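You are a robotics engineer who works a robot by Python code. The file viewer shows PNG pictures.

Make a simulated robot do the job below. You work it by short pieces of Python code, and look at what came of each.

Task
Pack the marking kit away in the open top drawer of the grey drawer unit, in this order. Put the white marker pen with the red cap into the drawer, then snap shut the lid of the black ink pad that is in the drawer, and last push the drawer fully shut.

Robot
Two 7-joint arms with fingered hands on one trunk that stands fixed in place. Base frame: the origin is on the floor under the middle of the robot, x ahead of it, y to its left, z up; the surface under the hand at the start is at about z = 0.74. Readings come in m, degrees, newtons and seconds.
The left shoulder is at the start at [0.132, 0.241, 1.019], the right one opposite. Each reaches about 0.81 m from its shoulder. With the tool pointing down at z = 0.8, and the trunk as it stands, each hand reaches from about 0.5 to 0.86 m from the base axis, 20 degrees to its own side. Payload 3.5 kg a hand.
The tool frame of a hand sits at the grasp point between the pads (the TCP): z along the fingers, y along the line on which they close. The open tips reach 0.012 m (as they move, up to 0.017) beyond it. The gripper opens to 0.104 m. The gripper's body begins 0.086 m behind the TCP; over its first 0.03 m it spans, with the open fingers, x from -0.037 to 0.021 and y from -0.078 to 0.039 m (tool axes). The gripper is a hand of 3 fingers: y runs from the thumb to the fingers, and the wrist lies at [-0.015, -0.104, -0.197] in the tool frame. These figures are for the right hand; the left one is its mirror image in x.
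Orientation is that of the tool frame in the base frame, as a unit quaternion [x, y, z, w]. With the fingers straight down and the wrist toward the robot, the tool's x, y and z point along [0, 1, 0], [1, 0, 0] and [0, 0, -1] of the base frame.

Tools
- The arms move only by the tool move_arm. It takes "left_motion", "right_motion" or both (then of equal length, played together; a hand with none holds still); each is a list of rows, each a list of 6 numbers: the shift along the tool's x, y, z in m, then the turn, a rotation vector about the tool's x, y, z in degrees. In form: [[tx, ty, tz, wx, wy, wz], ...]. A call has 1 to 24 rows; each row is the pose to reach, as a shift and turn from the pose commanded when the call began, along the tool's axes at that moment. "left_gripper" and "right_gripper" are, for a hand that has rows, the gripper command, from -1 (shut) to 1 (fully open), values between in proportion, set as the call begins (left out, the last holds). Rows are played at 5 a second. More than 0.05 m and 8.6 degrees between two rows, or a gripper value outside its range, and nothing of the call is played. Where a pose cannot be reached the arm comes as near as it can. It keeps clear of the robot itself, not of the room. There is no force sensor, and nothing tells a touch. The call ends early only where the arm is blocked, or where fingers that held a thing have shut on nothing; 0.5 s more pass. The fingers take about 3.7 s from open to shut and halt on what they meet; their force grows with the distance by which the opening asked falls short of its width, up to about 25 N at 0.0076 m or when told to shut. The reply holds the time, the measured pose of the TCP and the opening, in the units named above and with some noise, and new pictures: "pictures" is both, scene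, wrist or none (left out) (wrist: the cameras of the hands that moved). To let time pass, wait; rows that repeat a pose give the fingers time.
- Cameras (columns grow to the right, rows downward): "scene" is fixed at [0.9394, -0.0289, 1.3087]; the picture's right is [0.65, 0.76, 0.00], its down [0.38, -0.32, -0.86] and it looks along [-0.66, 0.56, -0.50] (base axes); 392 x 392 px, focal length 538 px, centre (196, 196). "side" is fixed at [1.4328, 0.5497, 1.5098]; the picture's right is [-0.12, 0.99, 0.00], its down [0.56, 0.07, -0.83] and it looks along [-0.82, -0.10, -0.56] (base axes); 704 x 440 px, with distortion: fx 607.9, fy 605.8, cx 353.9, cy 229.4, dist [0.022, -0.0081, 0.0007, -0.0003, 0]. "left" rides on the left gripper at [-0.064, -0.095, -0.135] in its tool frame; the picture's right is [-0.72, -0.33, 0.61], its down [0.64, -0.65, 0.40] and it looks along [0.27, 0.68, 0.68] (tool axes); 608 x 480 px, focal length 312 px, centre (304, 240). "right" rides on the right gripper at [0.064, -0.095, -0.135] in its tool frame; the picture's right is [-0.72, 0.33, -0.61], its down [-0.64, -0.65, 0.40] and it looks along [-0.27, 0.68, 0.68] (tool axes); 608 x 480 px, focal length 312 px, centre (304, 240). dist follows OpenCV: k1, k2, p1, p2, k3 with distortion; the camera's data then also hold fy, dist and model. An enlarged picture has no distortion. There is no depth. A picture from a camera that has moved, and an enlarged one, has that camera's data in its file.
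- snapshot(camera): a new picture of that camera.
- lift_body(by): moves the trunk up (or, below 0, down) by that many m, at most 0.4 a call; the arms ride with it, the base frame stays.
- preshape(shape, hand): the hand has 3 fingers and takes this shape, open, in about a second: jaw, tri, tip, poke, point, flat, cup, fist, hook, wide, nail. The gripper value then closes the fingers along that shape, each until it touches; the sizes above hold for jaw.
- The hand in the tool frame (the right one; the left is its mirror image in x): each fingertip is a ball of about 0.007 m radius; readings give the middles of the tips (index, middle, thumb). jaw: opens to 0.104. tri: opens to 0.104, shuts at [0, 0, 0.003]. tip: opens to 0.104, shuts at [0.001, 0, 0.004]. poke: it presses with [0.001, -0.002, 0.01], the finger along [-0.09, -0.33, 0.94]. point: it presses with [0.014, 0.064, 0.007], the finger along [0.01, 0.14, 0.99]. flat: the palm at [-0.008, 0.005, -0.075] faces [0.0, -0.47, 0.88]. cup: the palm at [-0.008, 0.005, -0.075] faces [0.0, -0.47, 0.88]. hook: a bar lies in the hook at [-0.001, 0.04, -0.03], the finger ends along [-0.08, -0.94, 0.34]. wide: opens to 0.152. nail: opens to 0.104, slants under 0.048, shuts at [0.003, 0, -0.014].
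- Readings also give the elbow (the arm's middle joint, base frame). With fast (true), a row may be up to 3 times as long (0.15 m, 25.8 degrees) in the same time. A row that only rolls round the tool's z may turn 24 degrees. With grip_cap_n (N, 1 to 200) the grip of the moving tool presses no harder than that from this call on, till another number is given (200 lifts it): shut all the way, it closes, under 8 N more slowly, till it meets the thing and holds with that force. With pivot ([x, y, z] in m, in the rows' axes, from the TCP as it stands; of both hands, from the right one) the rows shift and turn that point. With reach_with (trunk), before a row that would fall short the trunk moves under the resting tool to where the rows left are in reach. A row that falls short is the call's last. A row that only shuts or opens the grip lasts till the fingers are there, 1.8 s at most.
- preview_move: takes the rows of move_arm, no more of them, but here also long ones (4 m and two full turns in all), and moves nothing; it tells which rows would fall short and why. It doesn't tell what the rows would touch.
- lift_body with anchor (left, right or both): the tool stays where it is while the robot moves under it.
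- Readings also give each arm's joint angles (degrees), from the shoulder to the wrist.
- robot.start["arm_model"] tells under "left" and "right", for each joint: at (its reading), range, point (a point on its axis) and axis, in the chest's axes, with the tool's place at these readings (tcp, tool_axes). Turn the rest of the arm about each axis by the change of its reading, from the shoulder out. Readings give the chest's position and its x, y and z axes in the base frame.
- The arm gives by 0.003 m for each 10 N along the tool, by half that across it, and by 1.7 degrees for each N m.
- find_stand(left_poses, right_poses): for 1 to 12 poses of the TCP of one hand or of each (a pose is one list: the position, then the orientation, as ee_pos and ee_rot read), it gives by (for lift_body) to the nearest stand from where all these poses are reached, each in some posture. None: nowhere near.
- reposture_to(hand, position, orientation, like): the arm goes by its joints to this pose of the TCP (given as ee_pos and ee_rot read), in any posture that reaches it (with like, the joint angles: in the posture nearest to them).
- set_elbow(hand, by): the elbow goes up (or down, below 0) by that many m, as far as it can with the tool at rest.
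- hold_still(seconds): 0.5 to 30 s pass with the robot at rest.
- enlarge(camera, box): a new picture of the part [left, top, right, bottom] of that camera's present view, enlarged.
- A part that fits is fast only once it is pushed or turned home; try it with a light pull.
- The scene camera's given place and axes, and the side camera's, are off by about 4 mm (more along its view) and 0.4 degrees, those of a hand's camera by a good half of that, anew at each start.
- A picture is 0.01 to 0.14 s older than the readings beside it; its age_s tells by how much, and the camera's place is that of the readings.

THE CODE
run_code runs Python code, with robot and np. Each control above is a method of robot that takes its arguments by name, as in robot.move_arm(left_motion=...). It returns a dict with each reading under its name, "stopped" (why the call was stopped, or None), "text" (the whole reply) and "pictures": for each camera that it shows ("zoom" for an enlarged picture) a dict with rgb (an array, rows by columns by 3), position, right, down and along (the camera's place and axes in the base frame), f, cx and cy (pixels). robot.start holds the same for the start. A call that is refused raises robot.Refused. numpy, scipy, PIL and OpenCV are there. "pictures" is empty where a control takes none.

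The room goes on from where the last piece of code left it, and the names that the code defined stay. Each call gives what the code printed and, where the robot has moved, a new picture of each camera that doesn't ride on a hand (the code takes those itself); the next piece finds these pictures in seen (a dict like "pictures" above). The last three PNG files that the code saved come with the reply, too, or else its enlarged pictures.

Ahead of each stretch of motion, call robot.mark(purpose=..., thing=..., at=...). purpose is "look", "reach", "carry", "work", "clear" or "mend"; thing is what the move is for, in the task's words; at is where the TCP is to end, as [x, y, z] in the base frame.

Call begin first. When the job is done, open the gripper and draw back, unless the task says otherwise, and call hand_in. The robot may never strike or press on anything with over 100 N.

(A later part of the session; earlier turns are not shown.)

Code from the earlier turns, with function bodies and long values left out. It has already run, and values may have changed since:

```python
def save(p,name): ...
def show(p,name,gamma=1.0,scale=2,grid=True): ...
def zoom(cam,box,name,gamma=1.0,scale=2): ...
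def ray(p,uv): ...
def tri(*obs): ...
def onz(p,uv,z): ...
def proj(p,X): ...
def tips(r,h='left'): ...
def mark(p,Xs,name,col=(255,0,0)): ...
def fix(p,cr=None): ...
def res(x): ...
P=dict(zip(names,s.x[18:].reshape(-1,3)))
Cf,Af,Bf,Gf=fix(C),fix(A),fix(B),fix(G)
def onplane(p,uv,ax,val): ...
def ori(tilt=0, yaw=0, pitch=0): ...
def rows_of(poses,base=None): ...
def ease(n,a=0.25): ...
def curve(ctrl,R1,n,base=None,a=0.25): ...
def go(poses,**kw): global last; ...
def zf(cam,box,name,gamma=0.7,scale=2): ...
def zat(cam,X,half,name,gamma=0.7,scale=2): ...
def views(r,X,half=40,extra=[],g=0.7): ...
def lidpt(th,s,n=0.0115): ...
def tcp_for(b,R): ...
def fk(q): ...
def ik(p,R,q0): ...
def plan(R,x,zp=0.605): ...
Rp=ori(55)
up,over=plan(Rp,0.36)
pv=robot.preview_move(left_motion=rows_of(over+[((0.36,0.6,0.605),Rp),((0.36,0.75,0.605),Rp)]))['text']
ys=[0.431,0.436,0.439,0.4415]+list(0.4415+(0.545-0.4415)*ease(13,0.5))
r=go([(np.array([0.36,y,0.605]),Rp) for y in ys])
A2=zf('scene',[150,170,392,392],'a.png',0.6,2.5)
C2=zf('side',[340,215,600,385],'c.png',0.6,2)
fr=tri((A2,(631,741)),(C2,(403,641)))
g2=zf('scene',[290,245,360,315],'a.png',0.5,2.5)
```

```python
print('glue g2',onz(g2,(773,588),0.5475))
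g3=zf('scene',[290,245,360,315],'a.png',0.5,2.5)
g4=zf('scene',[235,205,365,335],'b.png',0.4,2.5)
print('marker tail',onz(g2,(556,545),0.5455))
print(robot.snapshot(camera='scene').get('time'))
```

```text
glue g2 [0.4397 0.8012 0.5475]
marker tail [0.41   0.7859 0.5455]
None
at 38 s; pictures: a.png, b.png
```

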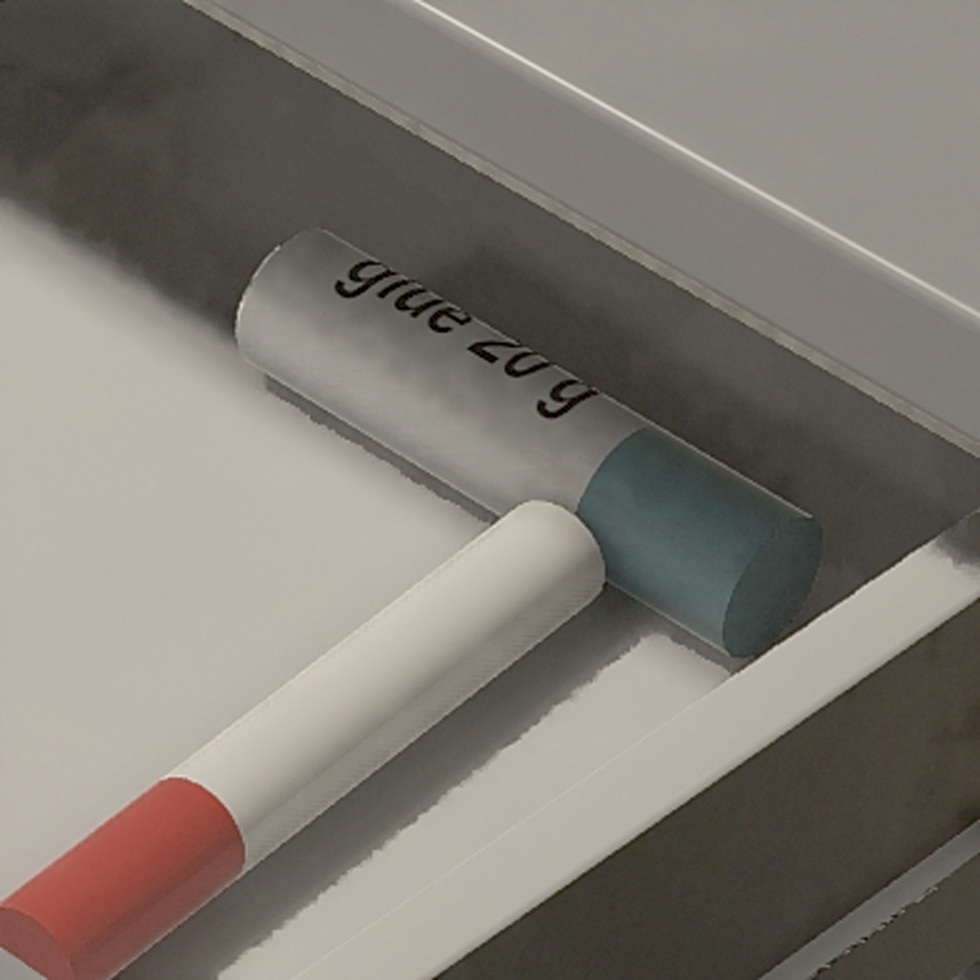

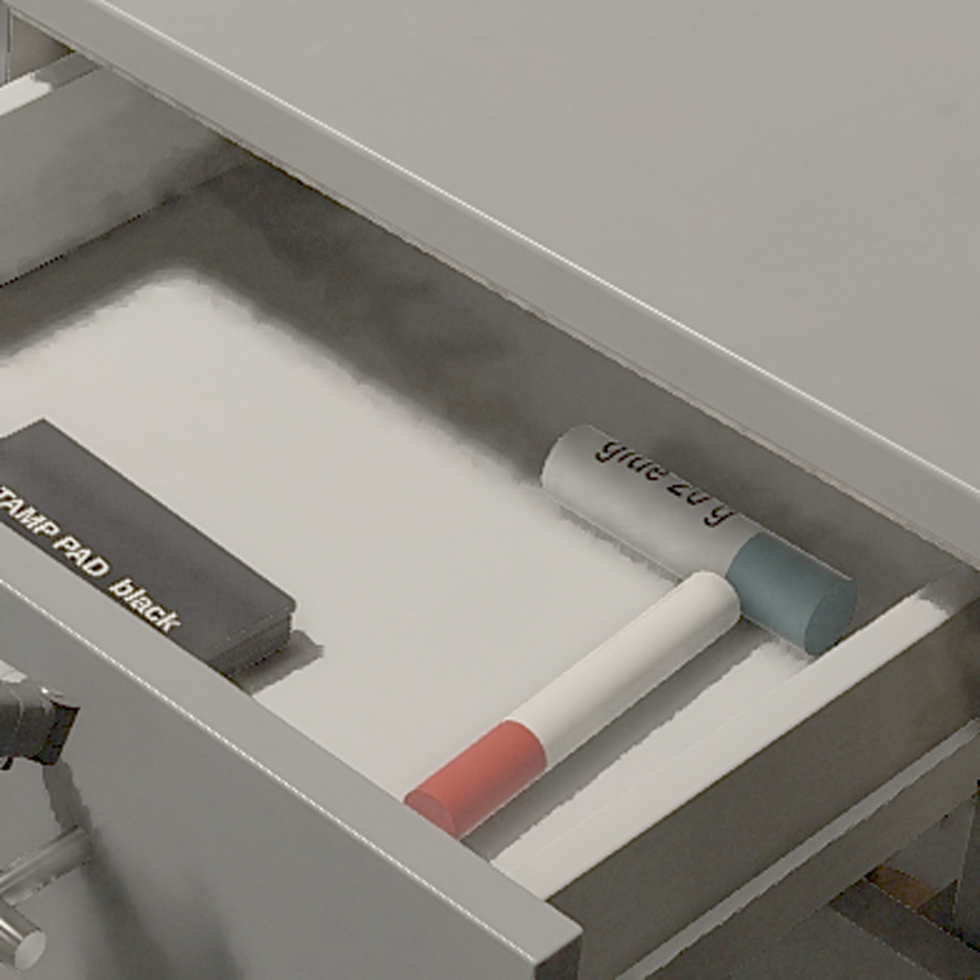

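```python
ys=0.545+(0.7445-0.545)*ease(24,0.12)
print(np.diff(ys))
path=[(np.array([0.36,y,0.605]),Rp) for y in ys]
r=go(path)
print(tips(r))
A3=zf('scene',[200,170,392,362],'a.png',0.55,2.5)
C3=zf('side',[420,215,600,425],'c.png',0.55,2)
C4=zat('side',(0.527,0.755,0.61),22,'d.png',0.4,2)
```

```text
[0.0051 0.0082 0.0094 0.0094 0.0094 0.0094 0.0094 0.0094 0.0094 0.0094
 0.0094 0.0094 0.0094 0.0094 0.0094 0.0094 0.0094 0.0094 0.0094 0.0094
 0.0082 0.0051 0.002 ]
stopped None err [ 0.002  -0.0062 -0.0019] [-0.4566 -0.1063 -0.1467]
time: 44.4
left_ee_pos: [0.362, 0.7383, 0.6031]
left_ee_rot: [0.629, 0.628, 0.325, -0.323]
left_grip_width: 0.0
left_shape: poke
left_fingertips: [[-0.0028, -0.0039, 0.0023], [0.0095, -0.0037, -0.0466], [-0.0058, -0.0025, -0.0402]]
left_joint angles: [-19.0, 46.4, 25.1, 84.3, -12.2, -22.9, 12.1]
left_elbow: [0.0337, 0.4675, 0.8473]
left joints allow a turn about the tool's z of: [40.0, -350.0]
trunk travel left (down, up): [-0.119, 0.635]
chest position: [0.1135, -0.0009, 1.0247]
chest axes: [[0.949, 0.0002, -0.3153], [0.0, 1.0, 0.0006], [0.3153, -0.0006, 0.949]]
[[0.3581 0.7386 0.5995]
 [0.3582 0.7059 0.6379]
 [0.3594 0.7022 0.6217]]
at 45 s; pictures: scene, side, a.png, c.png, d.png
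```

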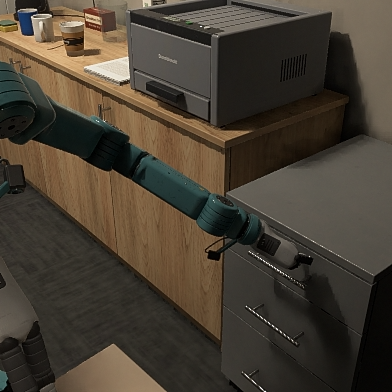

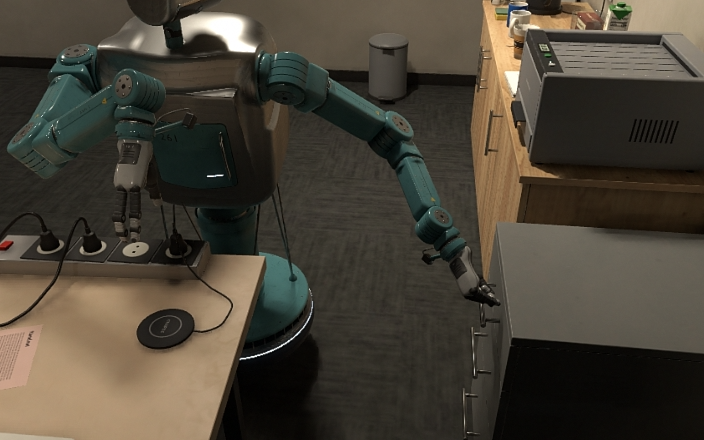

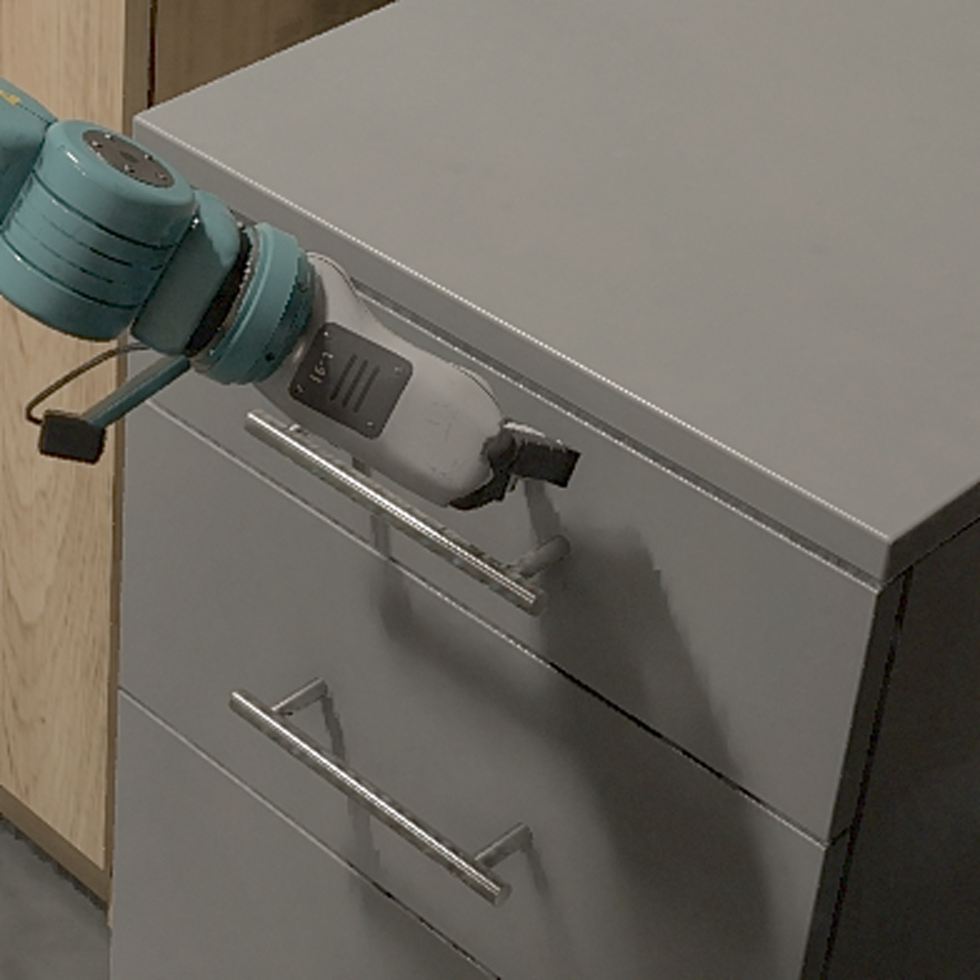

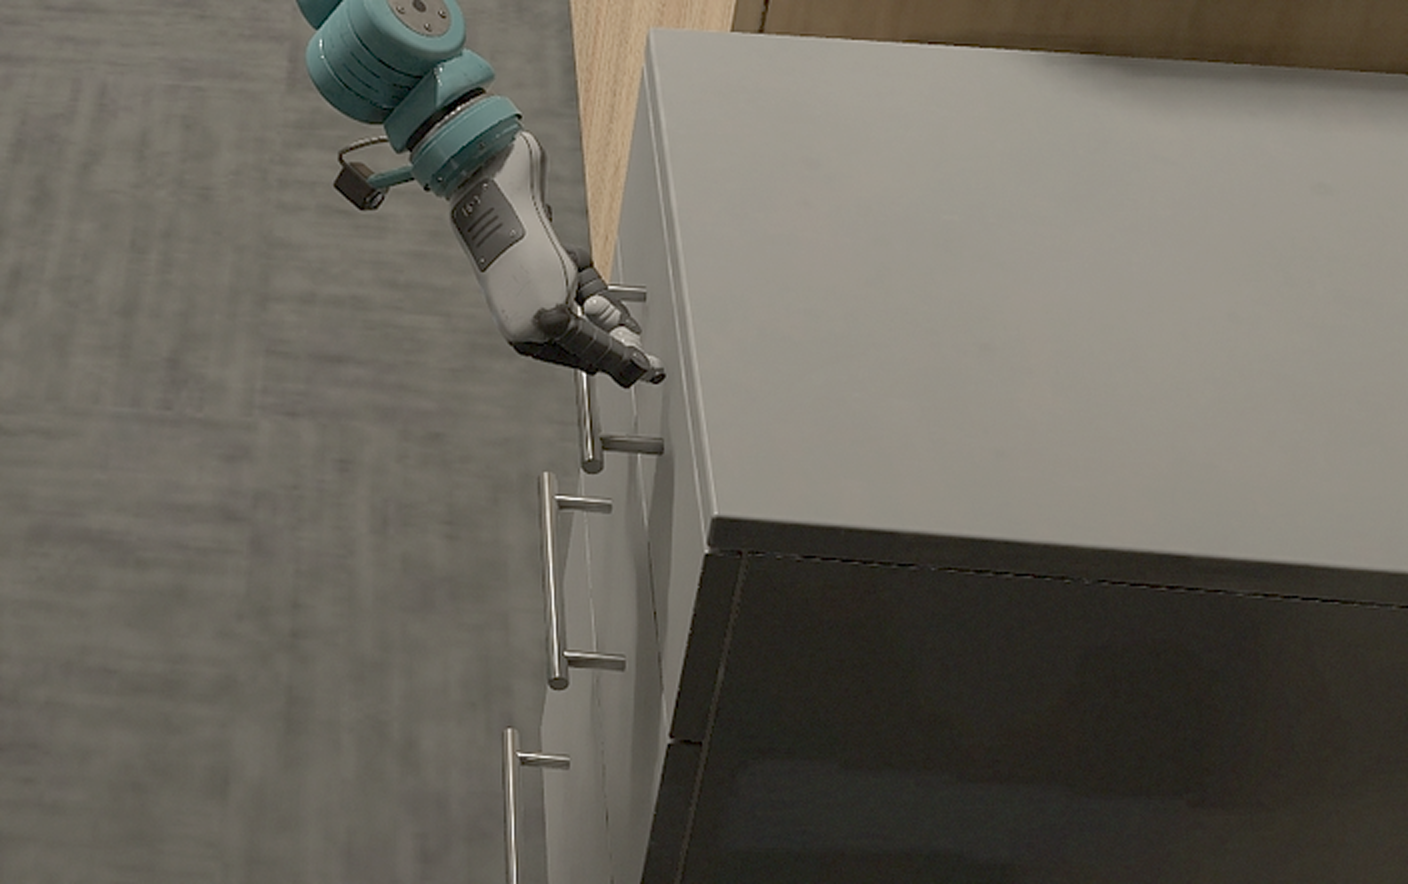

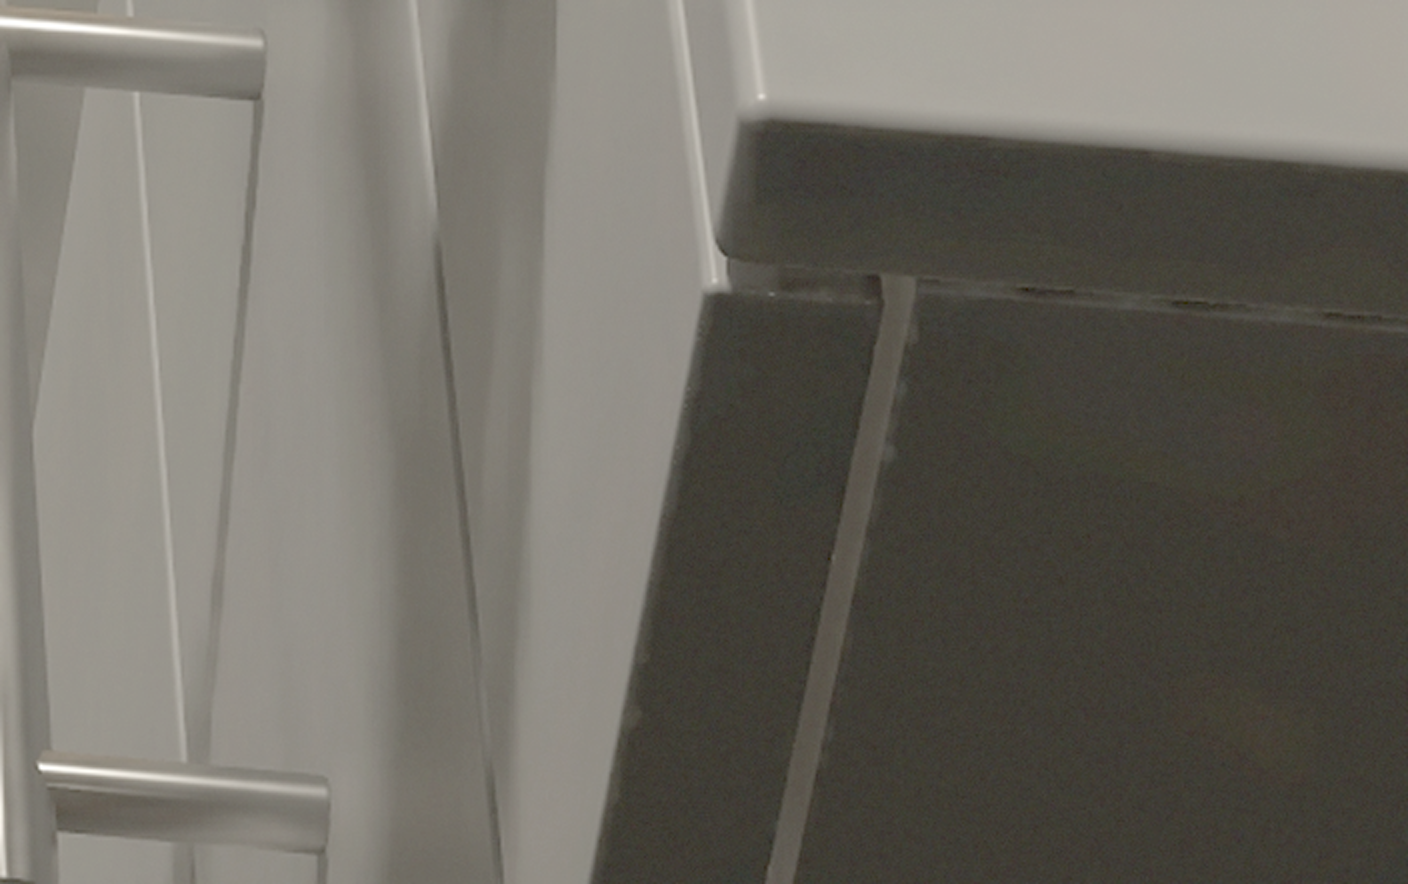

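```python
path=curve([(0.36,0.69,0.61),(0.36,0.60,0.71)],ori(35),8)
pv=robot.preview_move(left_motion=rows_of(path))['text'];print(pv);assert pv.startswith('every')
robot.mark(purpose='clear',thing='top drawer of the grey drawer unit',at=[0.36,0.60,0.71])
r=go(path,left_gripper=1)
r=robot.preshape(shape='jaw',hand='left');print(r['left_grip_width'])
A4=zf('scene',[200,170,392,392],'a.png',0.55,2.5)
C5=zat('side',(0.527,0.755,0.50),18,'d.png',0.4,2)
C6=zat('side',(0.527,0.755,0.61),22,'e.png',0.4,2)
```

```text
every row is in reach
left fingertips at the last pose, as now bent (base frame): [[0.357, 0.599, 0.707], [0.357, 0.58, 0.754], [0.357, 0.572, 0.74]]
stopped None err [ 0.0005 -0.0003  0.0016] [-0.205  -0.0285 -0.1789]
time: 46.9
left_ee_pos: [0.3605, 0.5997, 0.7116]
left_ee_rot: [0.676, 0.674, 0.212, -0.211]
left_grip_width: 0.0
left_shape: poke
left_fingertips: [[-0.0013, 0.0006, 0.0028], [0.0095, -0.0037, -0.0466], [-0.0058, -0.0025, -0.0402]]
left_joint angles: [-48.3, 50.8, 50.2, 125.3, 25.2, -48.2, 9.2]
left_elbow: [-0.0202, 0.4883, 0.9328]
left joints allow a turn about the tool's z of: [280.0, -360.0]
trunk travel left (down, up): [-0.119, 0.635]
chest position: [0.1137, -0.0004, 1.0244]
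chest axes: [[0.9488, 0.0, -0.3158], [0.0, 1.0, 0.0], [0.3158, 0.0, 0.9488]]
0.098
at 48 s; pictures: scene, side, a.png, d.png, e.png
```

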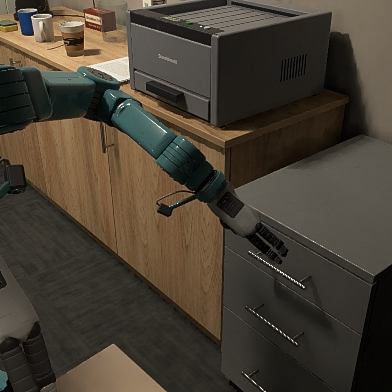

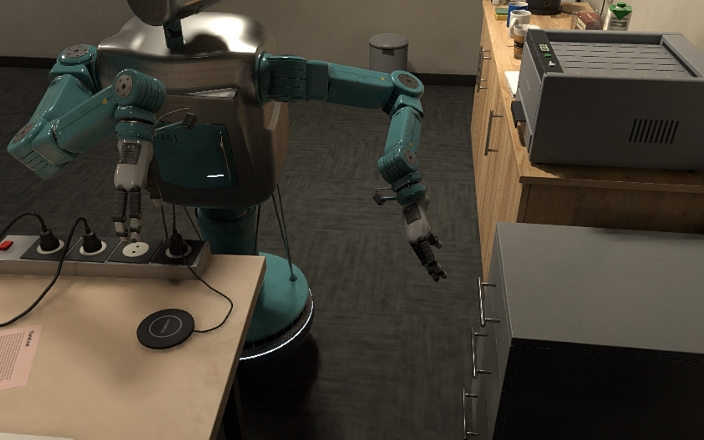

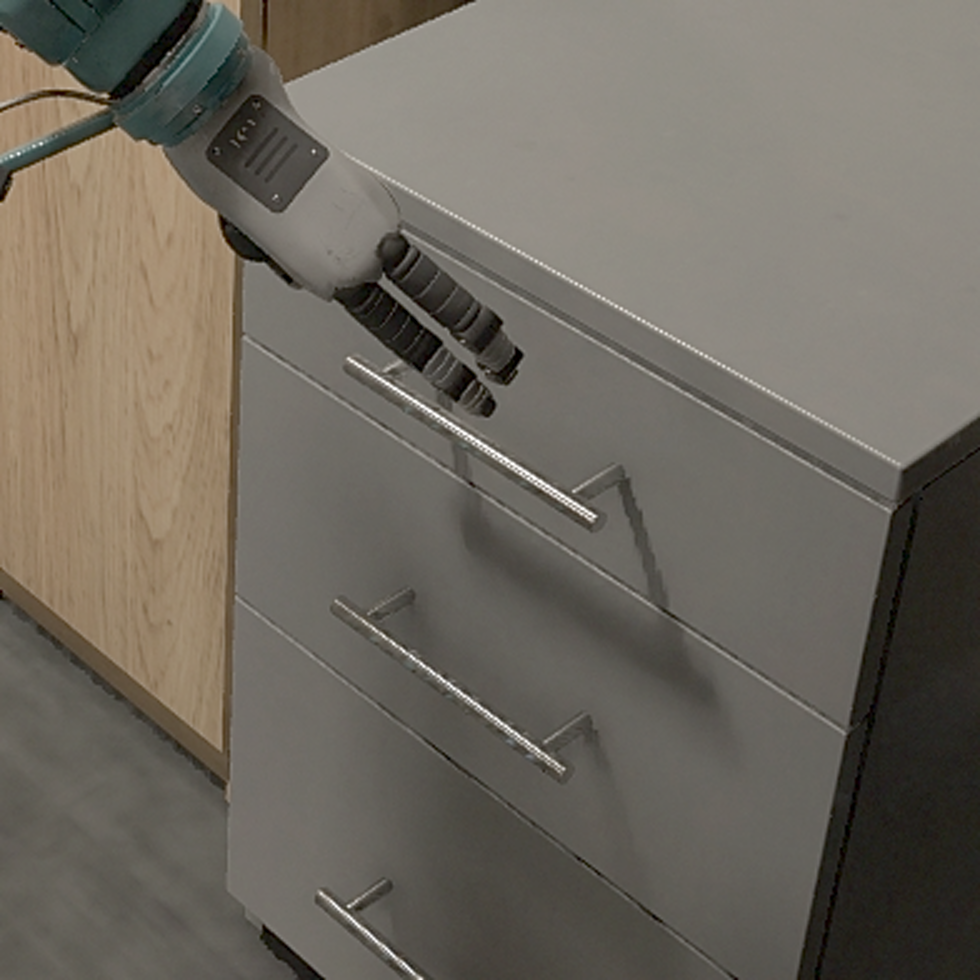

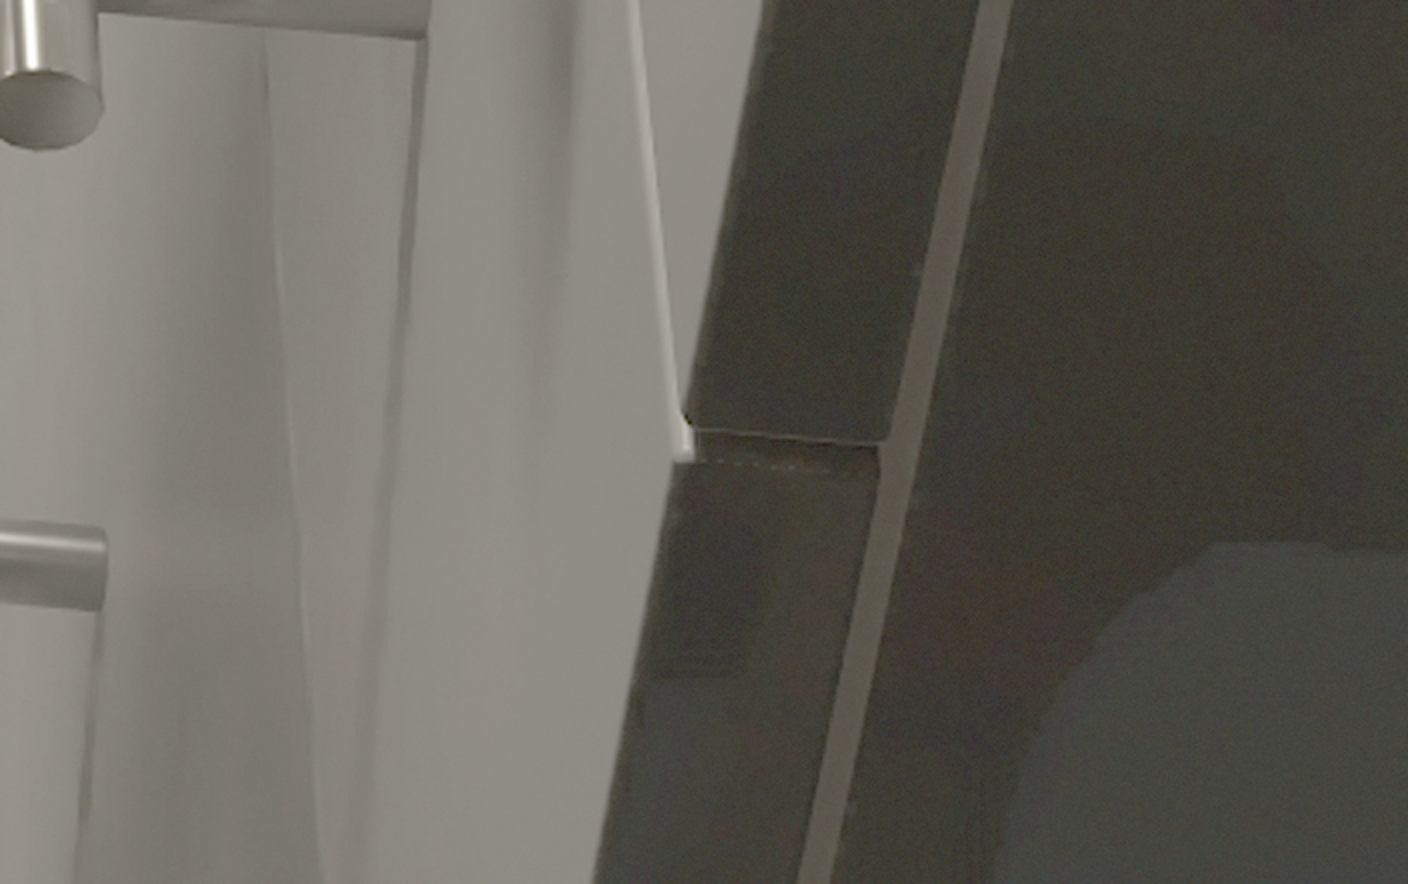

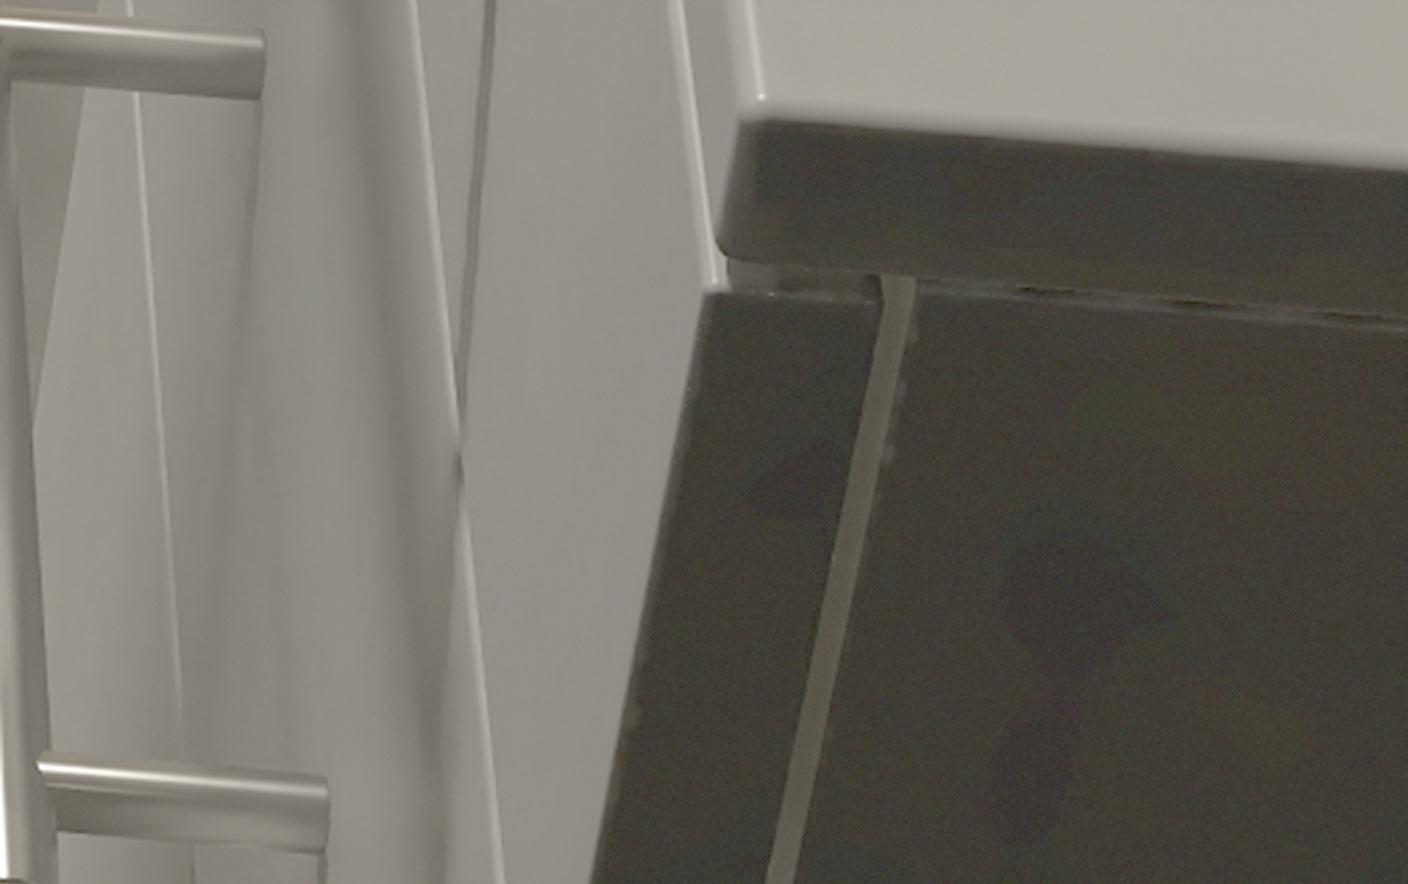

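Request:
hand_in()

```text
Handed in.
```

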